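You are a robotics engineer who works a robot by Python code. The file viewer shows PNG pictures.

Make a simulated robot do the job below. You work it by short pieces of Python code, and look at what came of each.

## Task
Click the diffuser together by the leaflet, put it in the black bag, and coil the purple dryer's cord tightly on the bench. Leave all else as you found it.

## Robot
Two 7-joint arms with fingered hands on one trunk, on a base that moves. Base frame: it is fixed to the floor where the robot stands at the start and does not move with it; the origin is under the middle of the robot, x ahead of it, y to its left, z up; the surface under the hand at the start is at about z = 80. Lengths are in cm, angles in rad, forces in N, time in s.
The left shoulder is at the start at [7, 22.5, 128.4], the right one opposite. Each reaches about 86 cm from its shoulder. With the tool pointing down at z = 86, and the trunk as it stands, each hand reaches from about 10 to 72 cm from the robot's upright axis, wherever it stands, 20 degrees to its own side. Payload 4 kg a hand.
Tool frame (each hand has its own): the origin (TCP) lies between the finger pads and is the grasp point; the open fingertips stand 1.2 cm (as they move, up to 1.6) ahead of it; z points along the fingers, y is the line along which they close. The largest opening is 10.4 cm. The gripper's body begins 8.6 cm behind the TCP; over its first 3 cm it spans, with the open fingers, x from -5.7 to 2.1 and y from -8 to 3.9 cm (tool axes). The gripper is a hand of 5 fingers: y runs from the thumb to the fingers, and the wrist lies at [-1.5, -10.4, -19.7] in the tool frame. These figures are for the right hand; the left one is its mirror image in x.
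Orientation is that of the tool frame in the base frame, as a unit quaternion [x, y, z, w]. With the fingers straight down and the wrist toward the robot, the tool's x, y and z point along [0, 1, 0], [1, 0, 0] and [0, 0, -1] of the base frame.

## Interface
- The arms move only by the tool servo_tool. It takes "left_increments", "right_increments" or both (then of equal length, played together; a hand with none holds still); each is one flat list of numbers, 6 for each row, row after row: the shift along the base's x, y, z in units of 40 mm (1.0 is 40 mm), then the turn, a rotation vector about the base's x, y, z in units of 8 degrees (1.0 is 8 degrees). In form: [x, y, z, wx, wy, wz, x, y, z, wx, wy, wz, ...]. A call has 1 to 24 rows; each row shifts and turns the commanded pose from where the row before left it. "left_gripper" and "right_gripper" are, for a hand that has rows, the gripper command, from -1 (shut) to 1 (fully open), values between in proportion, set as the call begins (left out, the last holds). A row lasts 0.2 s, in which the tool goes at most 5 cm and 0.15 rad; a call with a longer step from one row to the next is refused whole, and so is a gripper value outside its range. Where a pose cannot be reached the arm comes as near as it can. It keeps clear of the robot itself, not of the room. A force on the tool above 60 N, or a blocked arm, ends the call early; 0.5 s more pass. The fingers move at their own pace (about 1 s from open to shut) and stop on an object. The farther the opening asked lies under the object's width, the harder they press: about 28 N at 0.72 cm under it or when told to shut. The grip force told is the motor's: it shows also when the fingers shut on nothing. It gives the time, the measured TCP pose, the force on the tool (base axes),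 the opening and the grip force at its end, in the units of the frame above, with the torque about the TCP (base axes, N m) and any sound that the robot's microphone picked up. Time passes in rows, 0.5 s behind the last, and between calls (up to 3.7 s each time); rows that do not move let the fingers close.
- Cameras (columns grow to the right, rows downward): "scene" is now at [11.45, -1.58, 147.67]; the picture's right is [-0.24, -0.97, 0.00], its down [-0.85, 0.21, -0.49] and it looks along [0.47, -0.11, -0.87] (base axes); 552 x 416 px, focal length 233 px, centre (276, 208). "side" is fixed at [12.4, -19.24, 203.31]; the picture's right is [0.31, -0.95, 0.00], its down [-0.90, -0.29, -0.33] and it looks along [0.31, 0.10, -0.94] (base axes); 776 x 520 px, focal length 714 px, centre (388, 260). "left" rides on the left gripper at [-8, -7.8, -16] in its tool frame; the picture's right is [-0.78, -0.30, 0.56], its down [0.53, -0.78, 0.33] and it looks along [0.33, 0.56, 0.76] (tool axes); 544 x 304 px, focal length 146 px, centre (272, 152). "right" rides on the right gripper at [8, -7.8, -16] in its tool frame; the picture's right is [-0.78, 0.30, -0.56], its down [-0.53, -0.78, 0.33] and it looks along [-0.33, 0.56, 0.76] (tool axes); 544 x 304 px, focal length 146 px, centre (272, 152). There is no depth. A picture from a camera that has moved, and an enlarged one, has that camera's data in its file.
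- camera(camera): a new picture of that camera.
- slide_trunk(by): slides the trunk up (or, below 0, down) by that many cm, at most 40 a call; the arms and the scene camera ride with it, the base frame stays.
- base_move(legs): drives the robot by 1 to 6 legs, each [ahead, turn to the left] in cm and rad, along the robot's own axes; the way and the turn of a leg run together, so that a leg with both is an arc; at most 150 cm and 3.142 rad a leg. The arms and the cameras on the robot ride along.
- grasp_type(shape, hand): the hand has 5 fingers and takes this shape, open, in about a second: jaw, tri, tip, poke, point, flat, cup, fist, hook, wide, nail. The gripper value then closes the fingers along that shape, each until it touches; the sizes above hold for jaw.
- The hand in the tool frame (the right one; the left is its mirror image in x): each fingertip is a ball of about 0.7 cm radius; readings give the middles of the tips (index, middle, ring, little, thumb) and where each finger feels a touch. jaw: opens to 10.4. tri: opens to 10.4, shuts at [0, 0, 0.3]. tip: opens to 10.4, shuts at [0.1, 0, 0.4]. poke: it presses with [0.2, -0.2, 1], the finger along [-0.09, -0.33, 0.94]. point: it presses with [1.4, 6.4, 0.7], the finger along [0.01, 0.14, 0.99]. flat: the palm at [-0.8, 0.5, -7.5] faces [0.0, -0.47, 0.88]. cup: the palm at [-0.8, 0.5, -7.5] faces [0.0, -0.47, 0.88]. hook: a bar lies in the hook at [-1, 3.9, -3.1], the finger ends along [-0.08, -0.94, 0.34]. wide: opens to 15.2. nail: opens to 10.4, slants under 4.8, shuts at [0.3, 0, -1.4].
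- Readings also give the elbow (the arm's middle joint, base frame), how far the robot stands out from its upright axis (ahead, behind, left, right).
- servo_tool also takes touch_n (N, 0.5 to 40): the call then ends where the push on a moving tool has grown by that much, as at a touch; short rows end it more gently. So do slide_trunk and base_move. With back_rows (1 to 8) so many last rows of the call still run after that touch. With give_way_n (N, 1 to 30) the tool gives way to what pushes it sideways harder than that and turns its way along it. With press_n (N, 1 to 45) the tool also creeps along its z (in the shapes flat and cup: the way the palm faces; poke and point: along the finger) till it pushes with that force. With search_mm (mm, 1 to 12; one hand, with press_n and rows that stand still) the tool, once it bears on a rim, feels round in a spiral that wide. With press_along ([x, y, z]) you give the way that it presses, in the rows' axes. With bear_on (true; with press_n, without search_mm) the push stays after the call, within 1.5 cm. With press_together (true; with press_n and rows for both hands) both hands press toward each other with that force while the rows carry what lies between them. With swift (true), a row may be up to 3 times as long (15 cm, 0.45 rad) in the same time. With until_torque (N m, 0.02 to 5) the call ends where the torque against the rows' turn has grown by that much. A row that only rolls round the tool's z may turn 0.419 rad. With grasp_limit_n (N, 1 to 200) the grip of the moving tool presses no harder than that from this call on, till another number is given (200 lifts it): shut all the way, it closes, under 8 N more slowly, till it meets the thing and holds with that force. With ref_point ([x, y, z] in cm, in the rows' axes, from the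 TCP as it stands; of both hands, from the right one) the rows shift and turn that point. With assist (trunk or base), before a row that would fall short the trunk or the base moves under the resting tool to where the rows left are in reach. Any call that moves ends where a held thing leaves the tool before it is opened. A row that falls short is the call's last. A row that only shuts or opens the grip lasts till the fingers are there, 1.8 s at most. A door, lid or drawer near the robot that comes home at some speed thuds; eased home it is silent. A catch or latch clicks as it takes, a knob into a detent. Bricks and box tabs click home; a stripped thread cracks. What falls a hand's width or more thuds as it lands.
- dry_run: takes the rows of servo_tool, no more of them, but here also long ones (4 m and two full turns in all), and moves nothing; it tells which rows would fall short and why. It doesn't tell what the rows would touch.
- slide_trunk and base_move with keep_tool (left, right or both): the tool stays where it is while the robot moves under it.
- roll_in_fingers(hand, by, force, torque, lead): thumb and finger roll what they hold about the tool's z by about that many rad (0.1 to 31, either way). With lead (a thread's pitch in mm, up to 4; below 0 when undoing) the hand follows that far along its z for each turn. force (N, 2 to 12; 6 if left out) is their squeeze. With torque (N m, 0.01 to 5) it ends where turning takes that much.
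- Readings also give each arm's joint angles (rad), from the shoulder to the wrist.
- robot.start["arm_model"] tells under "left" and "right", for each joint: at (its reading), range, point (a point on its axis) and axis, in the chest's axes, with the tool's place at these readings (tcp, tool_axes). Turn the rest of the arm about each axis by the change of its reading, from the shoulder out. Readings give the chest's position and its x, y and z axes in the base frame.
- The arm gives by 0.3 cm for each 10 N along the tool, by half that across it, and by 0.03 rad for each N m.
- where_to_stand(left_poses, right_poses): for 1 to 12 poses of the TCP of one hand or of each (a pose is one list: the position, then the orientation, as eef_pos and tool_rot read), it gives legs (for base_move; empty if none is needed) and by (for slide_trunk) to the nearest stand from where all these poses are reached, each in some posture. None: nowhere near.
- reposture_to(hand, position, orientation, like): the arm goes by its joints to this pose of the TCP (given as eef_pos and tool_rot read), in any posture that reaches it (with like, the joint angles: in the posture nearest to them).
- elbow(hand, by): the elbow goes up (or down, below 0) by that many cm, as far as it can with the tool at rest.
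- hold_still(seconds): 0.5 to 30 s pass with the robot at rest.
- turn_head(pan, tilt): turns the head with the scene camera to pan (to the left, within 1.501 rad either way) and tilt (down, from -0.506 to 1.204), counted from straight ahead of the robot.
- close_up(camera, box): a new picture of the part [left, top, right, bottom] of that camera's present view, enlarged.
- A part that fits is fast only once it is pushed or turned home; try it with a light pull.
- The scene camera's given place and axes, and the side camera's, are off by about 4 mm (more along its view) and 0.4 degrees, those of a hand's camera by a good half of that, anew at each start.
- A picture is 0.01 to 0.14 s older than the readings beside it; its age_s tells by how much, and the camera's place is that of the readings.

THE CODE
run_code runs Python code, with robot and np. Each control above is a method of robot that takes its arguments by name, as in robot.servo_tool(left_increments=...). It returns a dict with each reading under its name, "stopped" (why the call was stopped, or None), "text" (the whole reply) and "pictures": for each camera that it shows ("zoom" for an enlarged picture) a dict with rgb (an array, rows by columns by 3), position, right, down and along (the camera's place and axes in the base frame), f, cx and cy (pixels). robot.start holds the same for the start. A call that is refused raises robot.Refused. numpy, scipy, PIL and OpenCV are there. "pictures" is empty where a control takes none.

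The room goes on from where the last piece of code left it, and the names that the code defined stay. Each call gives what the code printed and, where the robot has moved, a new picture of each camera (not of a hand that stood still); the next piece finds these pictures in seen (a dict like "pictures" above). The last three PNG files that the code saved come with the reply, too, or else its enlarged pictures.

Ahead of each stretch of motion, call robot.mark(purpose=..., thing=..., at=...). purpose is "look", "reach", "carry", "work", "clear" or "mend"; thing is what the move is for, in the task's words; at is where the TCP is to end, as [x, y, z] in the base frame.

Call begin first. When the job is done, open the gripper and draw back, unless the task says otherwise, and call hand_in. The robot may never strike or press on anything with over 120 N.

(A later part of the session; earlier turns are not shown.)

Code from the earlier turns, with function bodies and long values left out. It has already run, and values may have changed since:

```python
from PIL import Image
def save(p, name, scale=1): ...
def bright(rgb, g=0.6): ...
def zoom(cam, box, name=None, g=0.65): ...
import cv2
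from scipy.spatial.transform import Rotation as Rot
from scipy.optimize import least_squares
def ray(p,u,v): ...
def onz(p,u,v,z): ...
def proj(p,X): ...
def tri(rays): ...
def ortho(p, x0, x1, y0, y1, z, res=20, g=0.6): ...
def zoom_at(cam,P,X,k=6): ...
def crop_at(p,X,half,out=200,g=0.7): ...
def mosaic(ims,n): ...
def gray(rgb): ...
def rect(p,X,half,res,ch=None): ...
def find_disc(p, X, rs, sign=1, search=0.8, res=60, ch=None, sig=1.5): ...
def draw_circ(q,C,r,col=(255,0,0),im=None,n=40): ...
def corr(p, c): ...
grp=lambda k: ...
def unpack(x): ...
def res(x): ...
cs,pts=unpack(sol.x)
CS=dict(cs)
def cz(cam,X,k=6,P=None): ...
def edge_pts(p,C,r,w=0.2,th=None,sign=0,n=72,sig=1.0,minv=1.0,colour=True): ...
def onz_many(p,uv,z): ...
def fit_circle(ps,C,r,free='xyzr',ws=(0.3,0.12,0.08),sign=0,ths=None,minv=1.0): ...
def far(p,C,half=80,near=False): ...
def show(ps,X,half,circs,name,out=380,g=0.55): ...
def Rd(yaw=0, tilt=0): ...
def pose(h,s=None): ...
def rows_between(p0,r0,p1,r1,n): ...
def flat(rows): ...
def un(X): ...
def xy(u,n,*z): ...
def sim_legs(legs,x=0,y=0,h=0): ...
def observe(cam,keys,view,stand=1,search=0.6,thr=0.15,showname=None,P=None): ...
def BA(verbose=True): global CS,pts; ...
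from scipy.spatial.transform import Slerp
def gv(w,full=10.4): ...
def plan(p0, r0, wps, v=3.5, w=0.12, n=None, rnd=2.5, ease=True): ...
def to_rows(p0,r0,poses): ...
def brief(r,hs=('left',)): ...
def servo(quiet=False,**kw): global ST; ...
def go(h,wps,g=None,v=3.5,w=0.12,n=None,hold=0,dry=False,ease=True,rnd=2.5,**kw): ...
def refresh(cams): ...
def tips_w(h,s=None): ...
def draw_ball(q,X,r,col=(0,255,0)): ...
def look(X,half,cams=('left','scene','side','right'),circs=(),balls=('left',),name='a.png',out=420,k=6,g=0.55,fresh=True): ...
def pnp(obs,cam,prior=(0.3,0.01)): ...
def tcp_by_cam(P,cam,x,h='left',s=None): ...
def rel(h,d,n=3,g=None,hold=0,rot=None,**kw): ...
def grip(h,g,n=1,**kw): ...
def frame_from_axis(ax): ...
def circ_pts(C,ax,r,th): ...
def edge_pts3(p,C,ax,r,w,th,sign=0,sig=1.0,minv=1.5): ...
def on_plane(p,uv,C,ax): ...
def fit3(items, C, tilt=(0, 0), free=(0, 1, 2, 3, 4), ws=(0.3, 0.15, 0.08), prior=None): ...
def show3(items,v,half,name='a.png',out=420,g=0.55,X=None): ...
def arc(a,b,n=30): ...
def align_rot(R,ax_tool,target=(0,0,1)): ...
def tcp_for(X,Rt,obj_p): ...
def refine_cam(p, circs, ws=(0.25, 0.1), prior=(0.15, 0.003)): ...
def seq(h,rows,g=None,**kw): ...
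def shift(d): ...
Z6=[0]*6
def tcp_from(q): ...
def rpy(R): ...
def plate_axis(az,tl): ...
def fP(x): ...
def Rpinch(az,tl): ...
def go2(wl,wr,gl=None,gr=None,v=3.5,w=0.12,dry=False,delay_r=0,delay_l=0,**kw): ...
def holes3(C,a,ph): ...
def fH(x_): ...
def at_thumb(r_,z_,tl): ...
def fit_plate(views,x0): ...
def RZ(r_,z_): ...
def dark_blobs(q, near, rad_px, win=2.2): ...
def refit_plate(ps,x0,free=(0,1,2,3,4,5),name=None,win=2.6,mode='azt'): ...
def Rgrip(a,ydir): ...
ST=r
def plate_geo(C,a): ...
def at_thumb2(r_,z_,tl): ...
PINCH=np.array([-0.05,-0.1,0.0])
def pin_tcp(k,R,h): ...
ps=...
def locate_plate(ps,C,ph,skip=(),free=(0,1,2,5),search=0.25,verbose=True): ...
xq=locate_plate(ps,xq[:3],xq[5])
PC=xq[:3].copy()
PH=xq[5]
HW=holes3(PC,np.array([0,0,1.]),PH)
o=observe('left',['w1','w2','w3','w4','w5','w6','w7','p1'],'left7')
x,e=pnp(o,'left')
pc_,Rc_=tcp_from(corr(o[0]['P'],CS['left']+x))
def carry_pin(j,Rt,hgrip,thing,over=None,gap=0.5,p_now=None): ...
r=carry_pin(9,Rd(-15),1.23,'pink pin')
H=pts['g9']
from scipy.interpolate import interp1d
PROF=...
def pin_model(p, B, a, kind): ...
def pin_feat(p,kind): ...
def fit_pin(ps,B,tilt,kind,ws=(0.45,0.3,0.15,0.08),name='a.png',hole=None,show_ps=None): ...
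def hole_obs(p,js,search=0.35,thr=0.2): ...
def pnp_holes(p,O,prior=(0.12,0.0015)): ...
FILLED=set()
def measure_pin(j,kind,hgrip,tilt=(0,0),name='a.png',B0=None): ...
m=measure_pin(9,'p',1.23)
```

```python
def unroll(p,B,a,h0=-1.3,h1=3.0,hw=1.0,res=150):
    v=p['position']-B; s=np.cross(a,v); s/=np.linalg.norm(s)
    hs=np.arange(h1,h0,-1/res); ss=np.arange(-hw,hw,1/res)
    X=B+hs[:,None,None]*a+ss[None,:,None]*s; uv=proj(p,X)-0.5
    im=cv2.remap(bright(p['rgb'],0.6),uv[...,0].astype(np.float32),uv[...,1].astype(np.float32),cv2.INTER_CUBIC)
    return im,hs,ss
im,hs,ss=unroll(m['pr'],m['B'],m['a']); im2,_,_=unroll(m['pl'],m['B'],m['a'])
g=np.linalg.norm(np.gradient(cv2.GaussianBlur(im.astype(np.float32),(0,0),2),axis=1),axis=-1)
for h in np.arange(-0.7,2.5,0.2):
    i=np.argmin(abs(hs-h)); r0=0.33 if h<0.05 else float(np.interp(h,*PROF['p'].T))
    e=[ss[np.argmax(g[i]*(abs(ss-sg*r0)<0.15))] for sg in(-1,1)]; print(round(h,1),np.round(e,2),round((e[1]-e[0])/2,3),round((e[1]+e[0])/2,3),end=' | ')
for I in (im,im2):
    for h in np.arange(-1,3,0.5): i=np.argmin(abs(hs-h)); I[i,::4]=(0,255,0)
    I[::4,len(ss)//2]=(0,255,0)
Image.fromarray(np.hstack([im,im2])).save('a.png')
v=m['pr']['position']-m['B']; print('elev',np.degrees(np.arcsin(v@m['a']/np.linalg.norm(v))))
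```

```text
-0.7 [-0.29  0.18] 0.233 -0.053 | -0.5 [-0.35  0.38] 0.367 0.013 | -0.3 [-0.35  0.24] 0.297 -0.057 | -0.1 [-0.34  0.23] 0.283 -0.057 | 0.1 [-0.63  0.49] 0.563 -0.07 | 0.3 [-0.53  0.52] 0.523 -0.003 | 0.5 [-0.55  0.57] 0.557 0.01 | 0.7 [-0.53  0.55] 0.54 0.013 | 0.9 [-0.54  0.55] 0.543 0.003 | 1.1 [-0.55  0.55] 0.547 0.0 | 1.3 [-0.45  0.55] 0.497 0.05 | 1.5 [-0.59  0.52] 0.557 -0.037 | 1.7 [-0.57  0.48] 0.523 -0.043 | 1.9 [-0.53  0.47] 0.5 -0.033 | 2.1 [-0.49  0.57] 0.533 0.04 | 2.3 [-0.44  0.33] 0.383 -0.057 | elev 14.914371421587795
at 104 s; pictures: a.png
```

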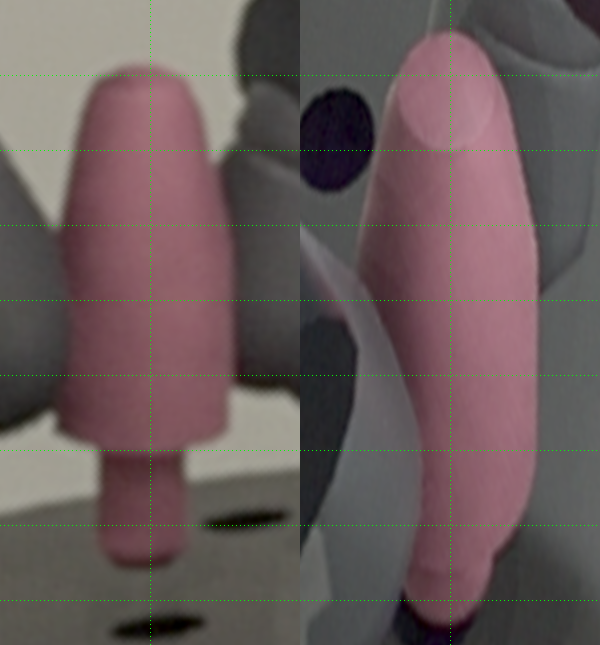

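```python
PROF={'p':np.array([[0,.59],[1.15,.59],[1.55,.535],[1.95,.47],[2.17,.425],[2.31,.33]]),'w':np.array([[0,.59],[1.2,.59],[1.95,.535],[2.75,.47],[3.3,.43],[3.57,.41],[3.71,.325]])}
SH=81.85; PEG=0.9
def pin_model(p,B,a,kind):
    pf=PROF[kind]; top=pf[-1,0]; e1,e2,_=frame_from_axis(a)
    v=p['position']-(B+a*top/2); v/=np.linalg.norm(v); ct=v@a; st=np.sqrt(1-ct*ct); pv=np.arctan2(v@e2,v@e1)
    rf=interp1d(pf[:,0],pf[:,1]); P_=[];Nn=[];tag=[]
    def add(h,r,ph,n3,t):
        e=e1*np.cos(ph)+e2*np.sin(ph); P_.append(B+a*h+e*r); Nn.append(n3(e)); tag.append(t)
    for h in np.arange(0.08,top-0.2,0.12):
        sl=(rf(h+0.05)-rf(h-0.05))/0.1; c=-sl*ct/st
        if abs(c)<0.95:
            for sg in(-1,1): add(h,float(rf(h)),pv+sg*np.arccos(-c),lambda e:e-a*sl,'side')
    for h in np.arange(-0.78,-0.05,0.06):
        if -h*st>0.55*ct:
            for sg in(-1,1): add(h,0.3,pv+sg*np.pi/2,lambda e:e,'peg')
    for d in np.radians(np.linspace(-60,60,9)): add(top,pf[-1,1],pv+np.pi+d,lambda e:e*ct+a*st*0.8,'top')
    for d in np.radians([-70,-58,-45,45,58,70]): add(0,0.59,pv+d,lambda e:e*max(ct,0.1)*0.7-a*0.7,'sh')
    for d in np.radians(np.linspace(-50,50,7)):
        if ct>0.6: add(-0.82,0.3,pv+d,lambda e:e*ct-a*st,'tip')
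        else: add(-0.9,0.22,pv+d,lambda e:e*max(ct,0.1)-a*st,'tip')
    P_=np.array(P_);Nn=np.array(Nn); uv=proj(p,P_); n2=proj(p,P_+Nn*0.02)-uv; n2/=np.linalg.norm(n2,axis=1)[:,None]
    return P_,uv,n2,tag
def fit_pin(ps,B,tilt,kind,ws=(0.45,0.3,0.15,0.09,0.06),name='a.png',hole=None,show_ps=None):
    x_=np.array([*B,*tilt],float); x0=x_.copy(); F=[pin_feat(p,kind) for p in ps]
    F2=[np.log(cv2.GaussianBlur(np.asarray(p['rgb']).astype(np.float32),(0,0),0.8)+12) for p in ps]
    ax=lambda u:np.array([u[3],u[4],1])/np.linalg.norm([u[3],u[4],1])
    for w in ws:
        M=[]
        for p,f,f2 in zip(ps,F,F2):
            P_,uv,n2,tag=pin_model(p,x_[:3],ax(x_),kind); sc=p['f']/((x_[:3]-p['position'])@p['along'])
            ds=np.arange(-w*sc-1,w*sc+1.1,0.3); S=uv[:,None,:]+n2[:,None,:]*ds[None,:,None]-0.5
            V=cv2.remap(f if w>0.1 else f2,S[...,0].astype(np.float32),S[...,1].astype(np.float32),cv2.INTER_CUBIC,borderMode=cv2.BORDER_REPLICATE)
            Gd=-np.gradient(V,axis=1)/0.3
            if w<=0.1: Gd=np.linalg.norm(Gd,axis=-1)/1.73
            elif kind=='w': Gd=np.maximum(Gd,-0.5*Gd)
            j=Gd.argmax(1); g=Gd[np.arange(len(j)),j]; ok=(j>0)&(j<len(ds)-1)&(g>(0.015 if w>0.1 else 0.035))
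            e1,e2,a_=frame_from_axis(ax(x_)); loc=(P_-x_[:3])@np.array([e1,e2,a_]).T
            M.append((p,loc[ok],(uv+n2*ds[j][:,None])[ok],n2[ok],sc))
        def f(u):
            E=np.array(frame_from_axis(ax(u)))
            R=[((proj(p,u[:3]+loc@E)-t)*n).sum(1)/sc for p,loc,t,n,sc in M]
            return np.concatenate(R+[(u-x0)*0.03])
        s=least_squares(f,x_,loss='cauchy',f_scale=max(w/6,0.015)); x_=s.x
    a=ax(x_); ims=[]
    for p in (show_ps or ps):
        q=crop_at(p,x_[:3]+a*(PROF[kind][-1,0]/2-0.6),3.3 if kind=='w' else 2.6,440,0.55)
        for u,w_ in pin_model(q,x_[:3],a,kind)[1]: cv2.circle(q['rgb'],(int(u),int(w_)),1,(0,255,0),-1)
        if hole is not None: draw_circ(q,hole,0.35,(255,255,0))
        ims.append(q['rgb'])
    Image.fromarray(np.hstack(ims)).save(name)
    inl=[int((np.abs(((proj(p,x_[:3]+loc@np.array(frame_from_axis(a)))-t)*n).sum(1)/sc)<0.03).sum()) for p,loc,t,n,sc in M]
    return x_[:3],a,inl
def measure_pin(j,kind,hgrip,tilt=(0,0),name='a.png',B0=None,ws=(0.45,0.3,0.15,0.09,0.06)):
    H=pts['g%d'%j]; free=[k for k in range(12) if k not in FILLED and k!=j]
    refresh(['left','right'])
    pw=cz('left',PC,3.6); O=hole_obs(pw,free); xl,n1,n2=pnp_holes(pw,O)
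    pl=corr(cz('left',H+[0,0,2.2],6 if kind=='p' else 5),xl)
    pw2=cz('right',PC+[0,0,1.5],5); O=hole_obs(pw2,free,search=0.8,thr=0.15); xr,m1,m2=pnp_holes(pw2,O)
    pr_=corr(cz('right',H+[0,0,2.2],6),xr)
    pc_,Rc_=tcp_from(corr(pw,xl))
    B=pc_+Rc_.apply(PINCH)-[0,0,hgrip] if B0 is None else np.array(B0)
    B,a,inl=fit_pin([pl,pr_],B,tilt,kind,name=name,hole=H,ws=ws)
    tip=B-PEG*a
    print('cams',xl[:3],n1,n2,xr[:3],m1,m2,'tcp',pc_,'\n tip-hole',tip-H,'tilt',np.degrees(a[:2]),'inl',inl,'| in tool',Rc_.inv().apply(B-pc_),np.degrees(Rc_.inv().apply(a)[:2]))
    return dict(B=B,a=a,tip=tip,tcp=pc_,R=Rc_,H=H,pl=pl,pr=pr_)
m=measure_pin(9,'p',1.1)
```

```text
cams [ 0.18 -0.12 -0.05] 10 11 [ 0.04 -0.09  0.03] 11 11 tcp [37.74 -5.97 92.02] 
 tip-hole [-0.21 -0.24  0.53] tilt [ 4.7 -4.8] inl [43, 49] | in tool [-0.23 -0.06  1.05] [-3.35  5.76]
at 104 s; pictures: a.png
```

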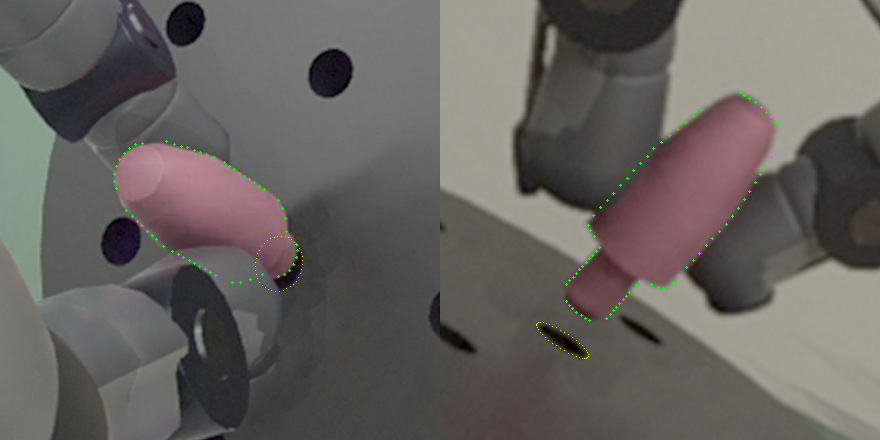

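```python
def correct(m,gap=0.18,n=None,frac=1.0,**kw):
    a=m['a']; c=np.cross(a,[0,0,1]); s=np.linalg.norm(c); w=c/max(s,1e-9)*np.arcsin(s)*frac
    D=Rot.from_rotvec(w); new=m['H']+[0,0,gap]+D.apply(m['tcp']-m['tip'])
    d=new-m['tcp']; n=n or max(2,int(np.ceil(np.linalg.norm(w)/0.05)))
    return rel('left',d,n=n,rot=w,**kw)
r=correct(m)
m=measure_pin(9,'p',1.1)
```

```text
left t 105.4 pos [37.81 -5.5  91.8 ] rpy [ -3.38  -6.09 -14.89] F [0.4, -0.3, -0.1] M [0.04, 0.0, 0.03] w 0.86 grip 10.4 elbow(un) [-0.85 16.88 98.23]
   >> left_touch: [[-0.28, 0.61, 0.37], -, -, -, [-0.18, -0.41, 0.34]] | left joints allow a turn about the tool's z of: [5.061, -0.873]
cams [ 0.11  0.04 -0.01] 10 11 [ 0.02 -0.09  0.07] 11 11 tcp [37.79 -5.55 91.7 ] 
 tip-hole [-0.02  0.    0.24] tilt [ 0.1 -0.1] inl [43, 54] | in tool [-0.24 -0.08  1.04] [-3.38  6.12]
at 105 s; pictures: scene, left, side, a.png
```

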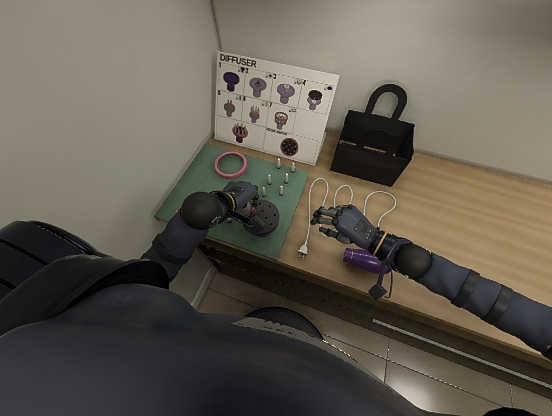

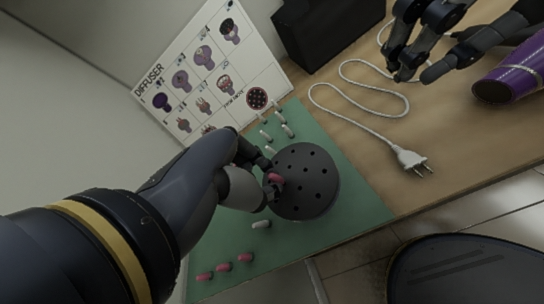

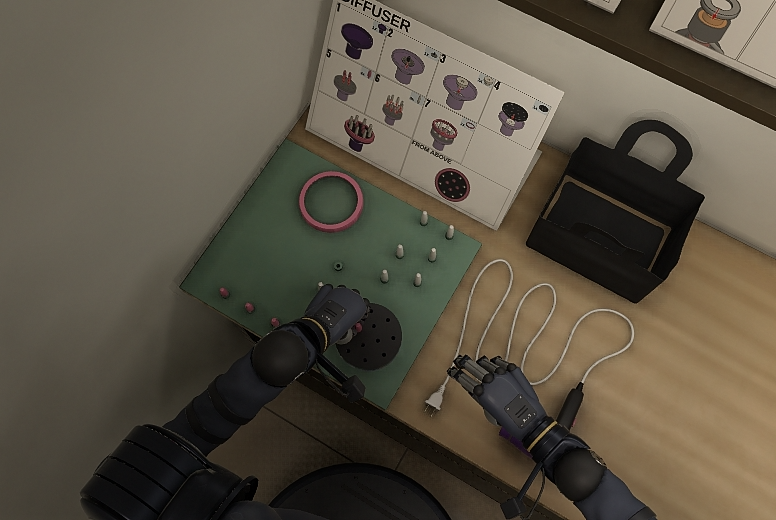

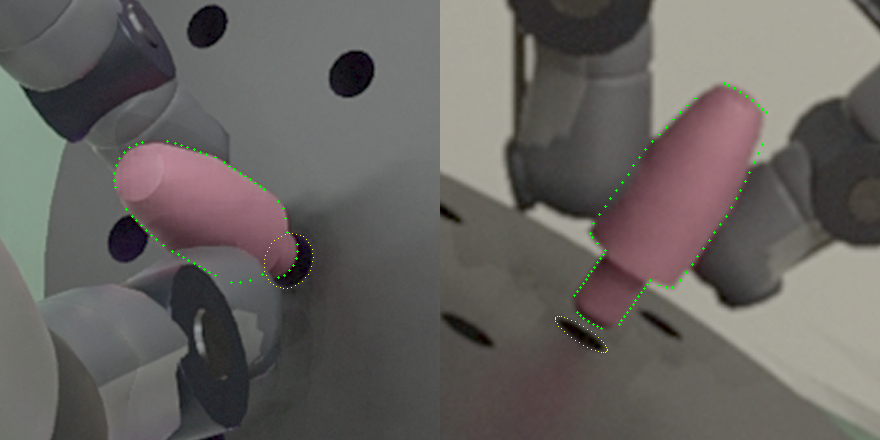

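```python
robot.mark(purpose='work',thing='pink pin',at=list(map(float,m['tcp']-[0,0,1.15])))
r=servo(left_increments=[0]*6*7,press_n=6,press_along=[0,0,-1]); print(r['left_fingertips'])
m=measure_pin(9,'p',1.1,B0=pts['g9']+[0,0,0.1])
```

```text
left t 107.0 pos [37.89 -5.6  91.23] rpy [ -3.44  -6.17 -14.95] F [-0.5, 0.6, 3.8] M [0.0, -0.01, -0.04] w 0.86 grip 9.9 elbow(un) [-1.19 17.02 98.24]
   >> left_mean force: [-0.17, 0.37, 2.61] | left_touch: [[-0.31, 0.51, 0.36], -, -, -, [-0.2, -0.46, 0.25]] | right_mean force: [0.12, 0.14, -0.23] | left joints allow a turn about the tool's z of: [5.061, -0.873]
[[-0.19, 0.97, 0.35], [0.93, -0.37, -5.93], [2.45, -0.49, -6.48], [3.79, -0.46, -7.12], [-0.07, -1.13, 0.18]]
cams [0.14 0.01 0.13] 10 10 [ 0.04 -0.09  0.06] 10 11 tcp [37.83 -5.54 91.07] 
 tip-hole [ 0.02 -0.   -0.35] tilt [ 0.58 -0.5 ] inl [41, 54] | in tool [-0.26 -0.06  1.  ] [-3.73  6.83]
at 107 s; pictures: scene, left, side, a.png
```

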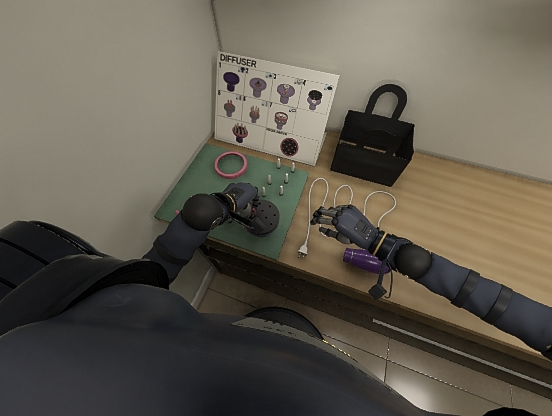

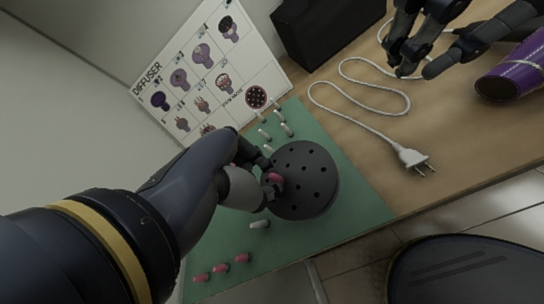

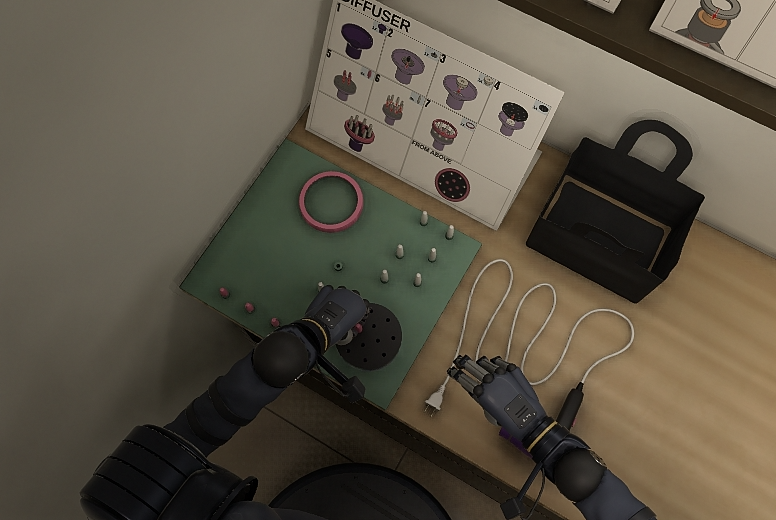

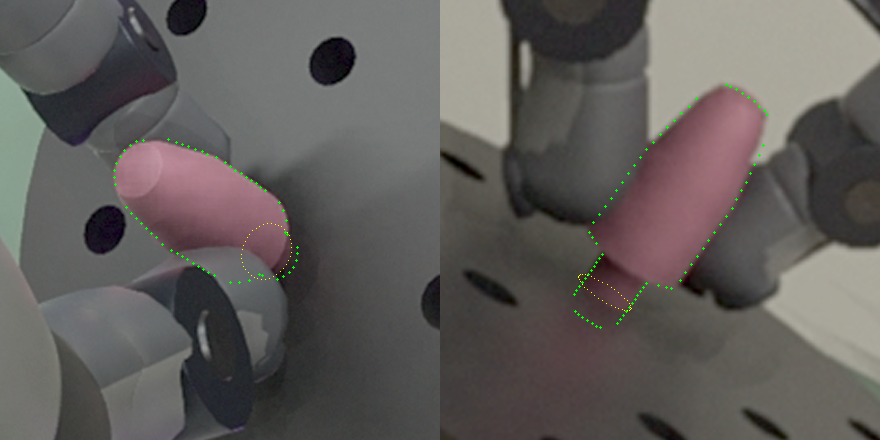

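```python
r=servo(left_increments=[0]*6*8,press_n=9,press_along=[0,0,-1],grasp_limit_n=14,left_gripper=-1); print(r['left_fingertips'])
m=measure_pin(9,'p',1.1,B0=pts['g9']+[0,0,0.1])
```

```text
left t 108.8 pos [37.89 -5.49 90.93] rpy [ -3.43  -6.34 -14.88] F [-0.6, 1.0, 8.3] M [-0.03, 0.02, -0.03] w 0.75 grip 13.8 elbow(un) [-1.19 16.84 98.15]
   >> left_mean force: [-0.99, 1.54, 7.27] | left_touch: [[-0.17, 0.59, 0.3], -, -, -, [-0.18, -0.63, 0.36]] | right_mean force: [0.06, 0.06, 0.18] | left joints allow a turn about the tool's z of: [5.061, -0.873]
[[-0.12, 1.07, 0.34], [0.93, -0.37, -5.93], [2.45, -0.49, -6.48], [3.79, -0.46, -7.12], [-0.08, -1.0, 0.35]]
cams [ 0.13 -0.    0.06] 10 10 [0.12 0.04 0.21] 10 11 tcp [37.8  -5.51 90.82] 
 tip-hole [ 0.01 -0.02 -0.56] tilt [0.52 0.6 ] inl [41, 45] | in tool [-0.29 -0.03  0.97] [-2.72  6.63]
at 109 s; pictures: scene, side, a.png
```

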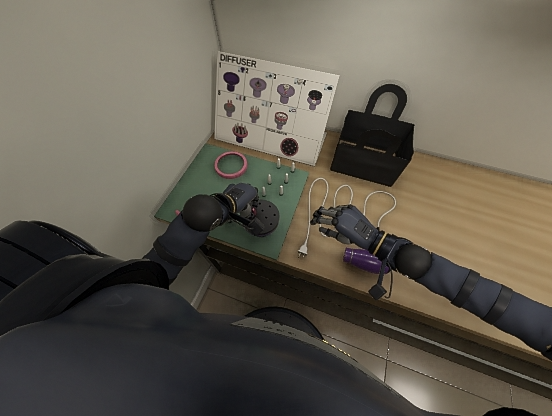

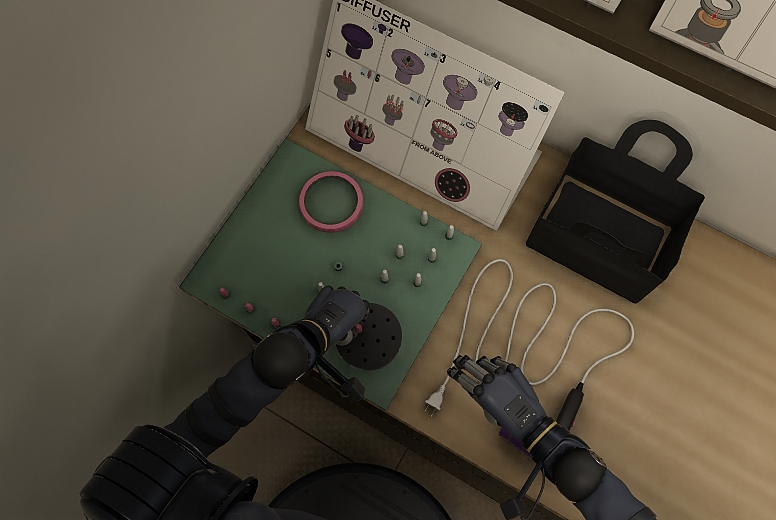

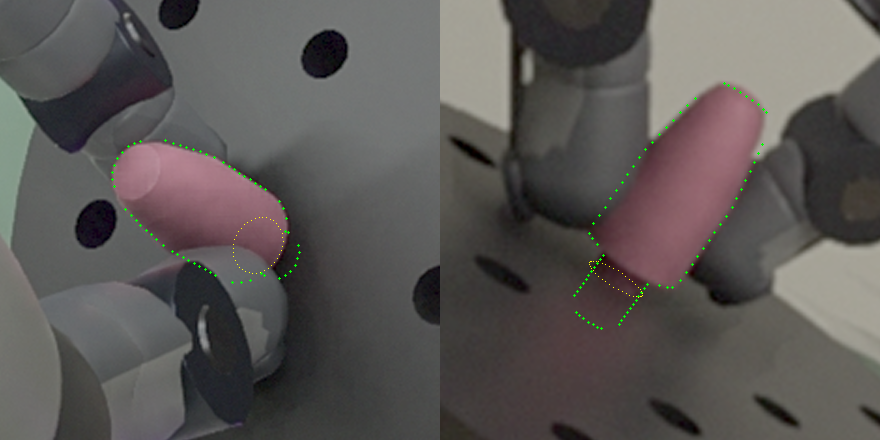

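```python
r=seq('left',[shift([0,0,0.25]),Z6,shift([0,0,0.4]),shift([0,0,0.4])],g=gv(1.8))
r=grip('left',-1,grasp_limit_n=12); print(r['left_fingertips'])
r=servo(left_increments=[0]*6*8,press_n=9,press_along=[0,0,-1]); print(r['left_fingertips'])
m=measure_pin(9,'p',1.1,B0=pts['g9']+[0,0,0.1])
```

```text
left t 110.1 pos [37.86 -5.54 91.52] rpy [ -3.37  -6.08 -14.96] F [0.5, 0.4, 0.4] M [-0.02, 0.03, -0.03] w 1.78 grip 0.1 elbow(un) [-0.87 16.92 98.22]
   >> left joints allow a turn about the tool's z of: [5.061, -0.873]
left t 111.4 pos [37.89 -5.51 91.51] rpy [ -3.37  -6.08 -14.96] F [0.7, 0.2, -0.2] M [-0.02, 0.0, -0.01] w 0.49 grip 11.5 elbow(un) [-0.66 16.99 98.38]
   >> left_mean force: [0.11, 0.27, 0.44] | left_touch: [[-0.26, 0.6, 0.42], -, -, -, [-0.17, -0.62, 0.35]] | right_mean force: [0.04, -0.01, 0.18] | left joints allow a turn about the tool's z of: [5.061, -0.873]
[[-0.09, 0.9, 0.44], [0.84, -0.41, -5.16], [2.44, -0.83, -5.93], [3.63, -0.75, -6.68], [-0.06, -1.09, 0.29]]
left t 113.4 pos [37.98 -5.41 90.96] rpy [ -3.32  -6.57 -14.88] F [1.4, 2.4, 9.4] M [-0.05, -0.02, 0.0] w 0.55 grip 12.1 elbow(un) [-1.11 16.78 98.47]
   >> left_mean force: [0.52, 1.76, 6.18] | left_touch: [[-0.23, 0.49, 0.44], -, -, -, [-0.16, -0.64, 0.26]] | right_mean force: [-0.11, 0.22, 0.13] | left joints allow a turn about the tool's z of: [5.061, -0.873] | heard: snap
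[[-0.06, 0.86, 0.36], [0.84, -0.21, -5.9], [2.5, -0.57, -6.54], [3.67, -0.61, -6.98], [0.06, -1.02, 0.15]]
cams [-0.1  -0.1  -0.01] 10 10 [-0.24 -0.17  0.11] 10 11 tcp [37.92 -5.51 90.89] 
 tip-hole [ 0.01 -0.03 -0.9 ] tilt [-0.27 -0.53] inl [40, 38] | in tool [-0.33 -0.19  1.36] [-3.48  6.07]
at 113 s; pictures: scene, side, a.png
```

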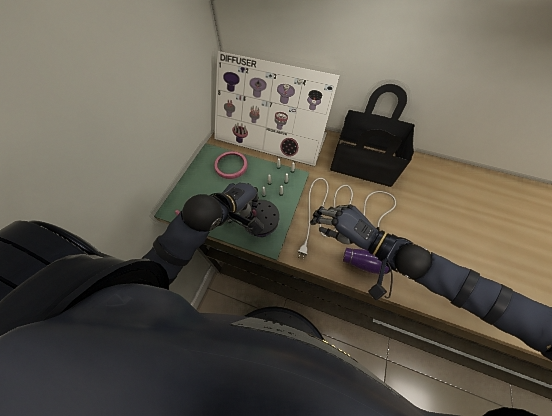

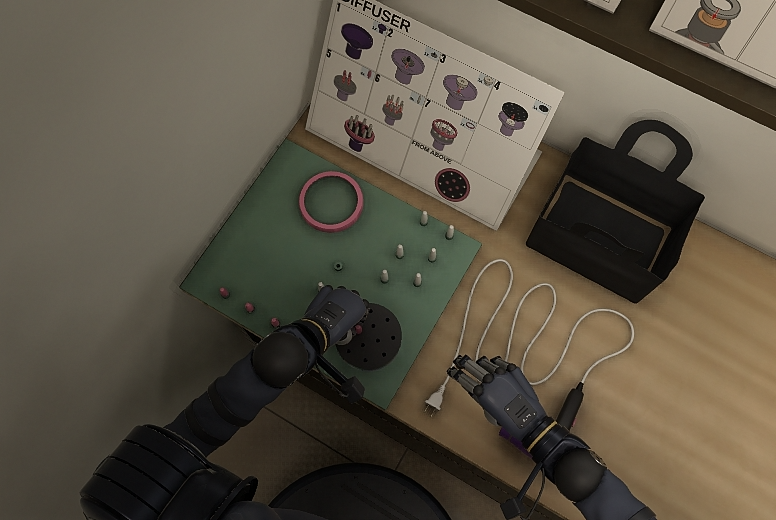

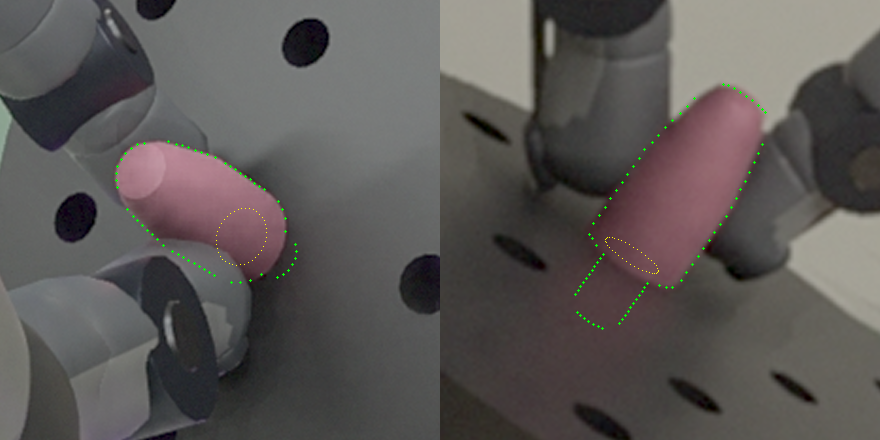

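```python
FILLED.add(9)
r=rel('left',[0,0,0.75],n=2,hold=1)
refresh(['right'])
pr_=cz('right',PC+[0,0,-2],3.2)
q=crop_at(pr_,PC+[0,0,-2.5],8,700,0.5)
draw_circ(q,PC,5.5,n=120); draw_circ(q,PC-[0,0,2],5.5,(0,255,0),n=120)
Image.fromarray(q['rgb']).save('a.png')
```

```text
left t 114.4 pos [37.83 -5.52 91.25] rpy [ -3.4   -5.93 -14.89] F [0.5, 0.0, 0.6] M [0.01, 0.03, -0.01] w 0.44 grip 5.0 elbow(un) [-1.04 17.01 98.52]
   >> left_touch: [[-0.28, 0.55, 0.38], -, -, -, [-0.33, -0.58, 0.41]] | left joints allow a turn about the tool's z of: [5.061, -0.873]
at 114 s; pictures: scene, left, side, a.png
```

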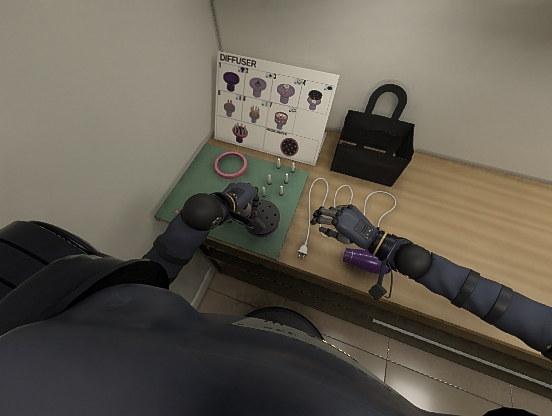

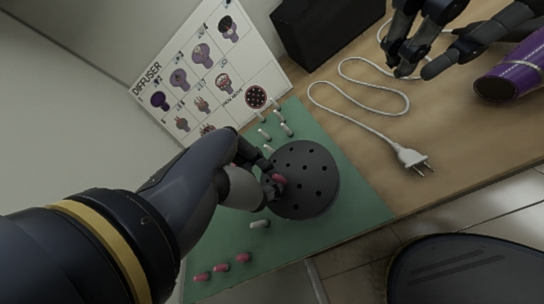

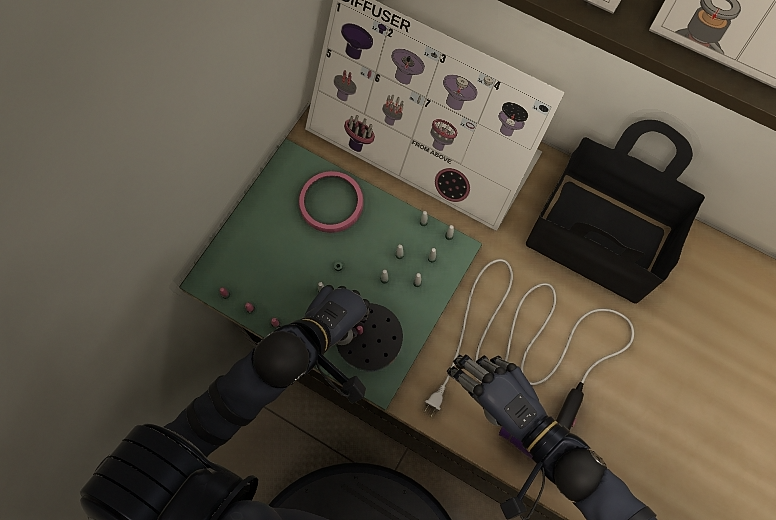

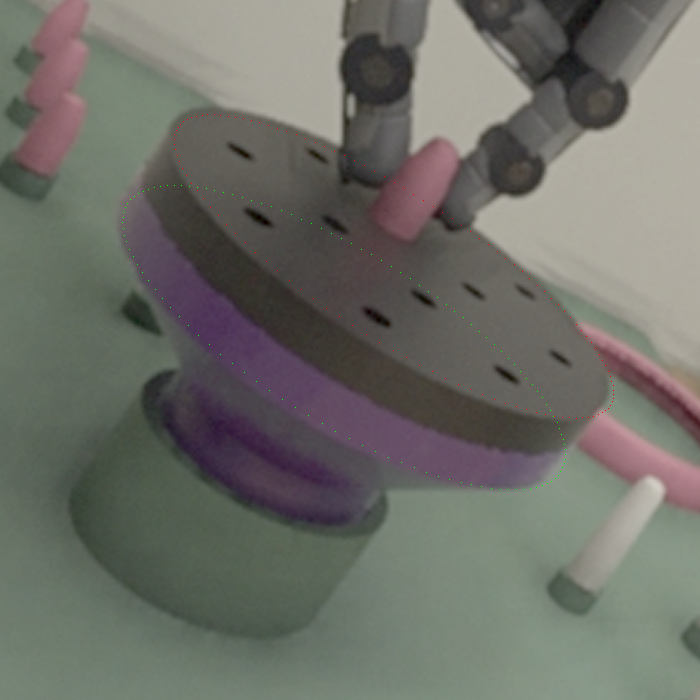

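```python
PINCH=np.array([-0.2,-0.05,0.33]); PAX=np.array([0,np.sin(np.radians(5.5)),-np.cos(np.radians(5.5))])
def Rpin(yaw,axis=(0,0,1)): return align_rot(Rd(yaw),PAX,axis)
def cmd_pose(h='left',p_est=None):
    p,R=pose(h); F=np.array(ST.get(h+'_mean force',ST[h+'_wrist_force'])) if False else np.array(ST[h+'_wrist_force'])
    F=F*(np.abs(F)>1.2)
    return (p if p_est is None else p_est)-F*np.array([0.015,0.015,0.03]),R
def run_path(h,p0,r0,wps,pre=(),g=None,v=3.0,w=0.12,rnd=1.2,**kw):
    rows=list(pre)+to_rows(p0,r0,plan(p0,r0,wps,v,w,None,rnd))
    d=robot.dry_run(**{h+'_increments':flat(rows)})
    if 'every row is in reach' not in d['text']: print(len(rows),d['text']); return None
    return seq(h,rows,g=g,**kw)
def fetch(k,yaw,hc,thing,clear_z,p_est=None,opening=2.3,base=None,axis=(0,0,1)):
    # let go of the last pin, go to pin k; hc: height of the contact over its shoulder
    p,R=cmd_pose('left',p_est); Rk=Rpin(yaw,axis); axis=np.array(axis,float)
    B=np.array([*pts[k][:2],SH]) if base is None else np.array(base)
    t=B+axis*hc-Rk.apply(PINCH)
    robot.mark(purpose='reach',thing=thing,at=list(map(float,t)))
    pre=[shift([0,0,0.25]),shift([0,0,0.1])]; p1=p+[0,0,0.35]
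    a=p1.copy(); a[2]=clear_z
    dirv=(t-a)*[1,1,0]; L=np.linalg.norm(dirv); dirv/=L
    b=a+dirv*min(L-1,max(7.5,L*0.55)); b[2]=clear_z+0.2
    sl=Slerp([0,1],Rot.concatenate([R,Rk]))
    wp=[(a,R),(b,sl(0.7)),(t+axis*4.5,Rk),(t,Rk)]
    return run_path('left',p1,R,wp,pre=pre,g=gv(opening)),t
def carry_pin(j,yaw,hc,thing,top,p_est=None,gap=0.45,axis=(0,0,1),Rt=None):
    p,R=pose('left'); p=p if p_est is None else p_est; H=pts['g%d'%j]; Rt=Rt or Rpin(yaw)
    t=H+[0,0,PEG+gap+hc]-Rt.apply(PINCH)
    robot.mark(purpose='carry',thing=thing,at=list(map(float,t-[0,0,PEG+gap])))
    top=max(top,t[2]+0.8)
    dirv=(t-p)*[1,1,0]; L=np.linalg.norm(dirv); dirv/=L
    a=p+np.array(axis)*2.5; b=p+dirv*max(0.5,(L-9)*0.6); b[2]=top-0.3; c=t.copy(); c[2]=top
    sl=Slerp([0,1],Rot.concatenate([R,Rt]))
    return run_path('left',p,R,[(a,R),(b,sl(0.5)),(c,Rt),(t,Rt)])
def tcp_at_pick(keys,view):
    refresh(['left']); import io,contextlib
    with contextlib.redirect_stdout(io.StringIO()): o=observe('left',keys,view,thr=0.2)
    if len(o)<3: print('few marks'); return pose('left')[0]
    x,e=pnp(o,'left',prior=(0.15,0.002)); pc_,Rc_=tcp_from(corr(o[0]['P'],CS['left']+x)); print('tcp by cam',pc_,'n',len(o),'rms',round(e,3)); return pc_
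r,t=fetch('p4',-15,1.45,'pink pin',94.0); print(t)
pe=tcp_at_pick(['w1','w2','w3','w4','w5','w6','w7','p3','p4'],'l8')
Z=look(pts['p4']-[0,0,1],3.5,cams=('left','right'),out=400,k=6,balls=('left',),g=0.55,name='b.png')
```

```text
left t 117.2 pos [36.27  9.57 83.74] rpy [ -0.08  -5.57 -15.13] F [0.2, -0.5, 0.4] M [0.01, -0.03, -0.01] w 2.29 grip 0.1 elbow(un) [ -9.69  22.09 104.53]
   >> left joints allow a turn about the tool's z of: [4.014, -0.873]
[36.23  9.41 83.63]
tcp by cam [36.31  9.42 83.61] n 6 rms 0.006
at 117 s; pictures: scene, left, side, b.png
```

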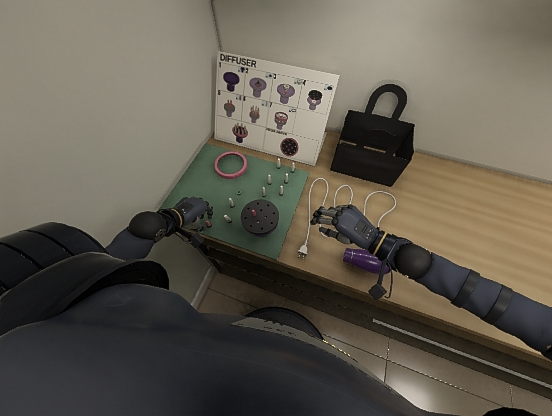

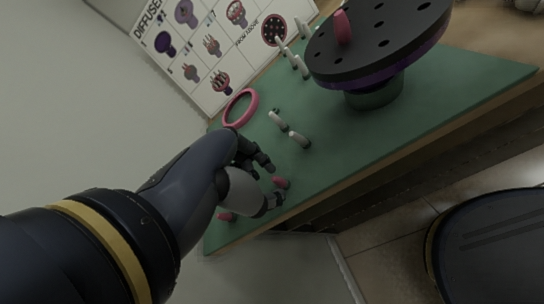

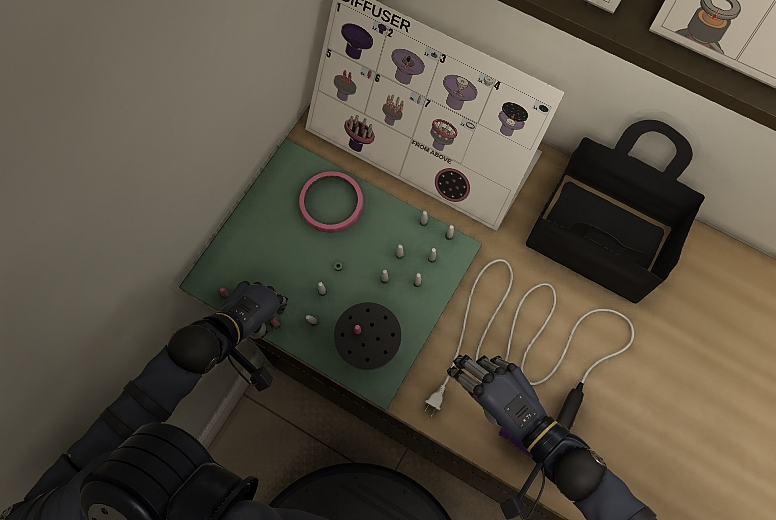

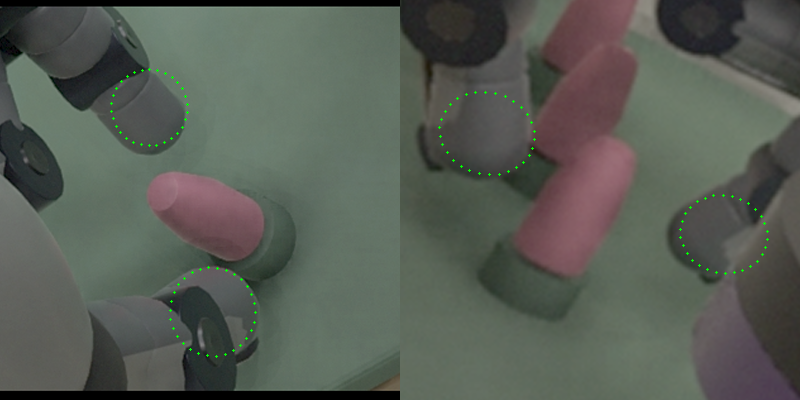

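```python
def update_plate(cams=('side','scene'),search=0.45,skip=()):
    global PC,PH
    refresh(list(cams)); ps=[cz(c,PC,6 if c=='side' else 5) for c in cams]
    xq=locate_plate(ps,PC,PH,skip=set(FILLED)|set(skip),free=(0,1,5),search=search)
    PC=xq[:3].copy(); PH=xq[5]; HW=holes3(PC,np.array([0,0,1.]),PH)
    for j in range(12): pts['g%d'%j]=HW[j]
def measure_pin(j,kind,hc,tilt=(0,0),name='a.png',B0=None,ws=(0.45,0.3,0.15,0.09,0.06)):
    H=pts['g%d'%j]; free=[k for k in range(12) if k not in FILLED and k!=j]
    refresh(['left','right'])
    pw=cz('left',PC,3.6); O=hole_obs(pw,free); xl,n1,n2=pnp_holes(pw,O)
    pl=corr(cz('left',H+[0,0,2.2],6 if kind=='p' else 5),xl)
    pw2=cz('right',PC+[0,0,1.5],5); O=hole_obs(pw2,free,search=0.8,thr=0.15); xr,m1,m2=pnp_holes(pw2,O)
    pr_=corr(cz('right',H+[0,0,2.2],6),xr)
    pc_,Rc_=tcp_from(corr(pw,xl))
    B=pc_+Rc_.apply(PINCH)-np.array([*tilt,1])*hc if B0 is None else np.array(B0)
    B,a,inl=fit_pin([pl,pr_],B,tilt,kind,name=name,hole=H,ws=ws)
    tip=B-PEG*a
    print('cams',xl[:3],n1,n2,xr[:3],m1,m2,'tcp',pc_,'\n tip-hole',tip-H,'tilt',np.degrees(a[:2]),'inl',inl,'| in tool',Rc_.inv().apply(B-pc_),np.degrees(Rc_.inv().apply(a)[:2]))
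    return dict(B=B,a=a,tip=tip,tcp=pc_,R=Rc_,H=H,pl=pl,pr=pr_)
update_plate()
r=grip('left',-1,grasp_limit_n=10); print(r['left_fingertips'])
r=carry_pin(11,-15,1.45,'pink pin',95.6,p_est=pe); print(r['left_fingertips'])
m=measure_pin(11,'p',1.45)
```

```text
plate [37.48 -7.49 89.53] [ 0.    0.   17.79] n 20 med 0.01
left t 118.7 pos [36.24  9.56 83.76] rpy [ -0.08  -5.57 -15.13] F [0.7, 0.4, 0.0] M [0.0, -0.01, 0.02] w 0.58 grip 8.2 elbow(un) [ -9.69  22.09 104.53]
   >> left_mean force: [0.0, 0.11, 0.18] | left_touch: [[-0.21, 0.43, 0.49], -, -, -, [-0.29, -0.69, 0.35]] | right_mean force: [0.12, 0.06, 0.14] | left joints allow a turn about the tool's z of: [4.014, -0.873]
[[-0.08, 0.92, 0.35], [0.92, -0.44, -5.3], [2.46, -0.65, -6.0], [3.6, -0.74, -6.67], [0.04, -1.12, 0.28]]
12 left hand would fall short: row 6 (row 6: joint 4 at its end (1 is at the shoulder); short by 1.3 cm and 0.0 rad; another posture of the arm reaches the last pose; with assist the robot looks for a place from which the rows are in reach)
left fingertips at the last pose, as now bent (base frame): [[38.1, -9.4, 92.4], [36.7, -8.0, 97.9], [36.7, -6.4, 98.6], [37.0, -5.3, 99.3], [36.3, -8.8, 92.3]]
Traceback (most recent call last):
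  File "code79", line 23, in <module>
    r=carry_pin(11,-15,1.45,'pink pin',95.6,p_est=pe); print(r['left_fingertips'])
                                                             ~^^^^^^^^^^^^^^^^^^^
TypeError: 'NoneType' object is not subscriptable
at 119 s; pictures: scene, left, side, 560_zoom.png, 561_zoom.png
```

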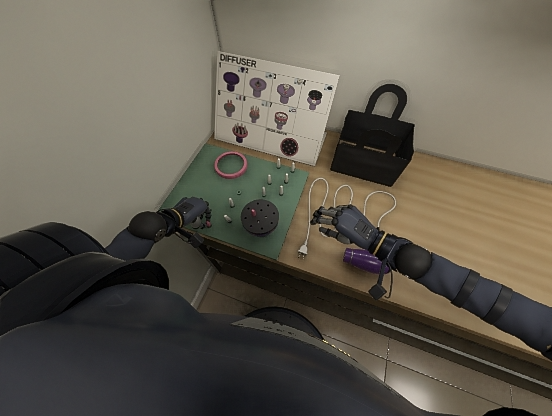

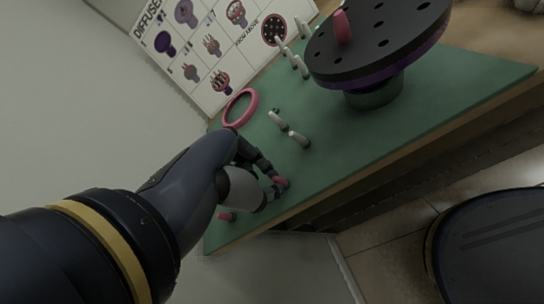

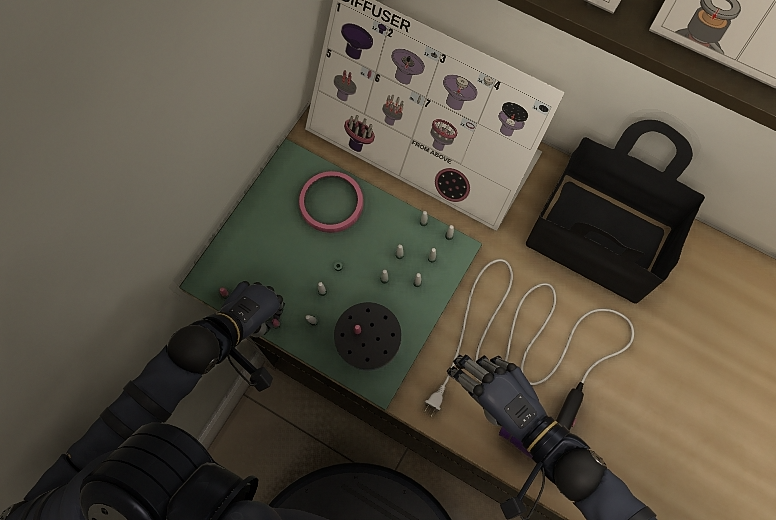

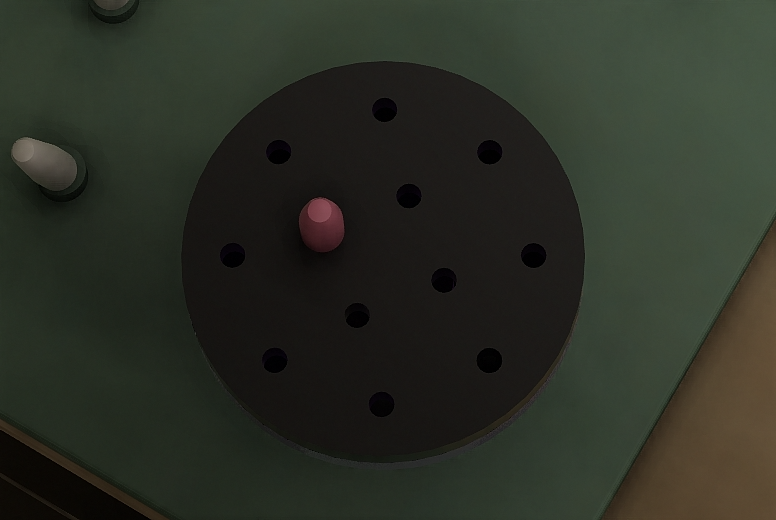

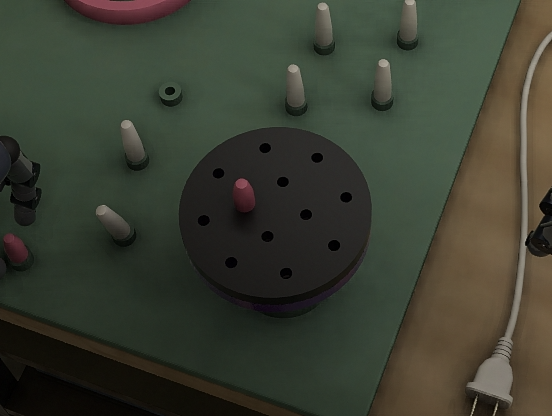

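```python
robot.mark(purpose='carry',thing='pink pin',at=[37.4,-9.1,91.4])
r=robot.slide_trunk(by=7); ST=r; brief(r,['left','right'])
def carry2(j,yaw,hc,top,gap=0.45,p_est=None,Rt=None):
    p,R=pose('left'); p=p if p_est is None else p_est; H=pts['g%d'%j]; Rt=Rt or Rpin(yaw)
    t=H+[0,0,PEG+gap+hc]-Rt.apply(PINCH); c=t.copy(); c[2]=top; b=p+(t-p)*0.3; b[2]=top-0.2
    return run_path('left',p,R,[(b,R),(c,Rt),(t,Rt)])
r=carry2(11,-10,1.45,95.6); print(r['left_fingertips'])
m=measure_pin(11,'p',1.45)
```

```text
left t 120.1 pos [36.33  9.44 90.56] rpy [ -0.08  -5.57 -15.13] F [-0.3, -0.5, -0.5] M [-0.04, -0.02, 0.01] w 0.48 grip 9.9 elbow(un) [ -9.78  21.91 111.81]
right t 120.1 pos [ 34.82 -23.89 100.28] rpy [  0.24 -44.64  59.82] F [0.0, 0.7, 0.6] M [-0.02, -0.04, 0.02] w 1.94 grip 0.1 elbow(un) [ 22.33 -62.92 118.2 ]
   >> left_touch: [[-0.16, 0.37, 0.54], -, -, -, [-0.29, -0.57, 0.41]]
left t 122.6 pos [37.39 -9.13 92.84] rpy [-0.01 -5.53 -9.83] F [0.1, -0.3, -0.4] M [0.01, -0.01, -0.02] w 0.45 grip 9.3 elbow(un) [ -1.83  11.64 104.12]
   >> left_touch: [[-0.24, 0.38, 0.51], -, -, -, [-0.19, -0.55, 0.44]] | left joints allow a turn about the tool's z of: [5.236, -0.524]
[[-0.08, 0.92, 0.35], [0.89, -0.24, -5.88], [2.49, -0.36, -6.49], [3.68, -0.62, -7.15], [0.04, -1.12, 0.28]]
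cams [ 0.13 -0.01  0.03] 9 9 [-0.05 -0.02  0.15] 8 9 tcp [37.24 -9.14 92.67] 
 tip-hole [-0.15 -0.13  0.42] tilt [-2.09 -1.5 ] inl [40, 55] | in tool [-0.31 -0.21  1.8 ] [-1.67  3.8 ]
at 123 s; pictures: scene, right, left, side, a.png
```

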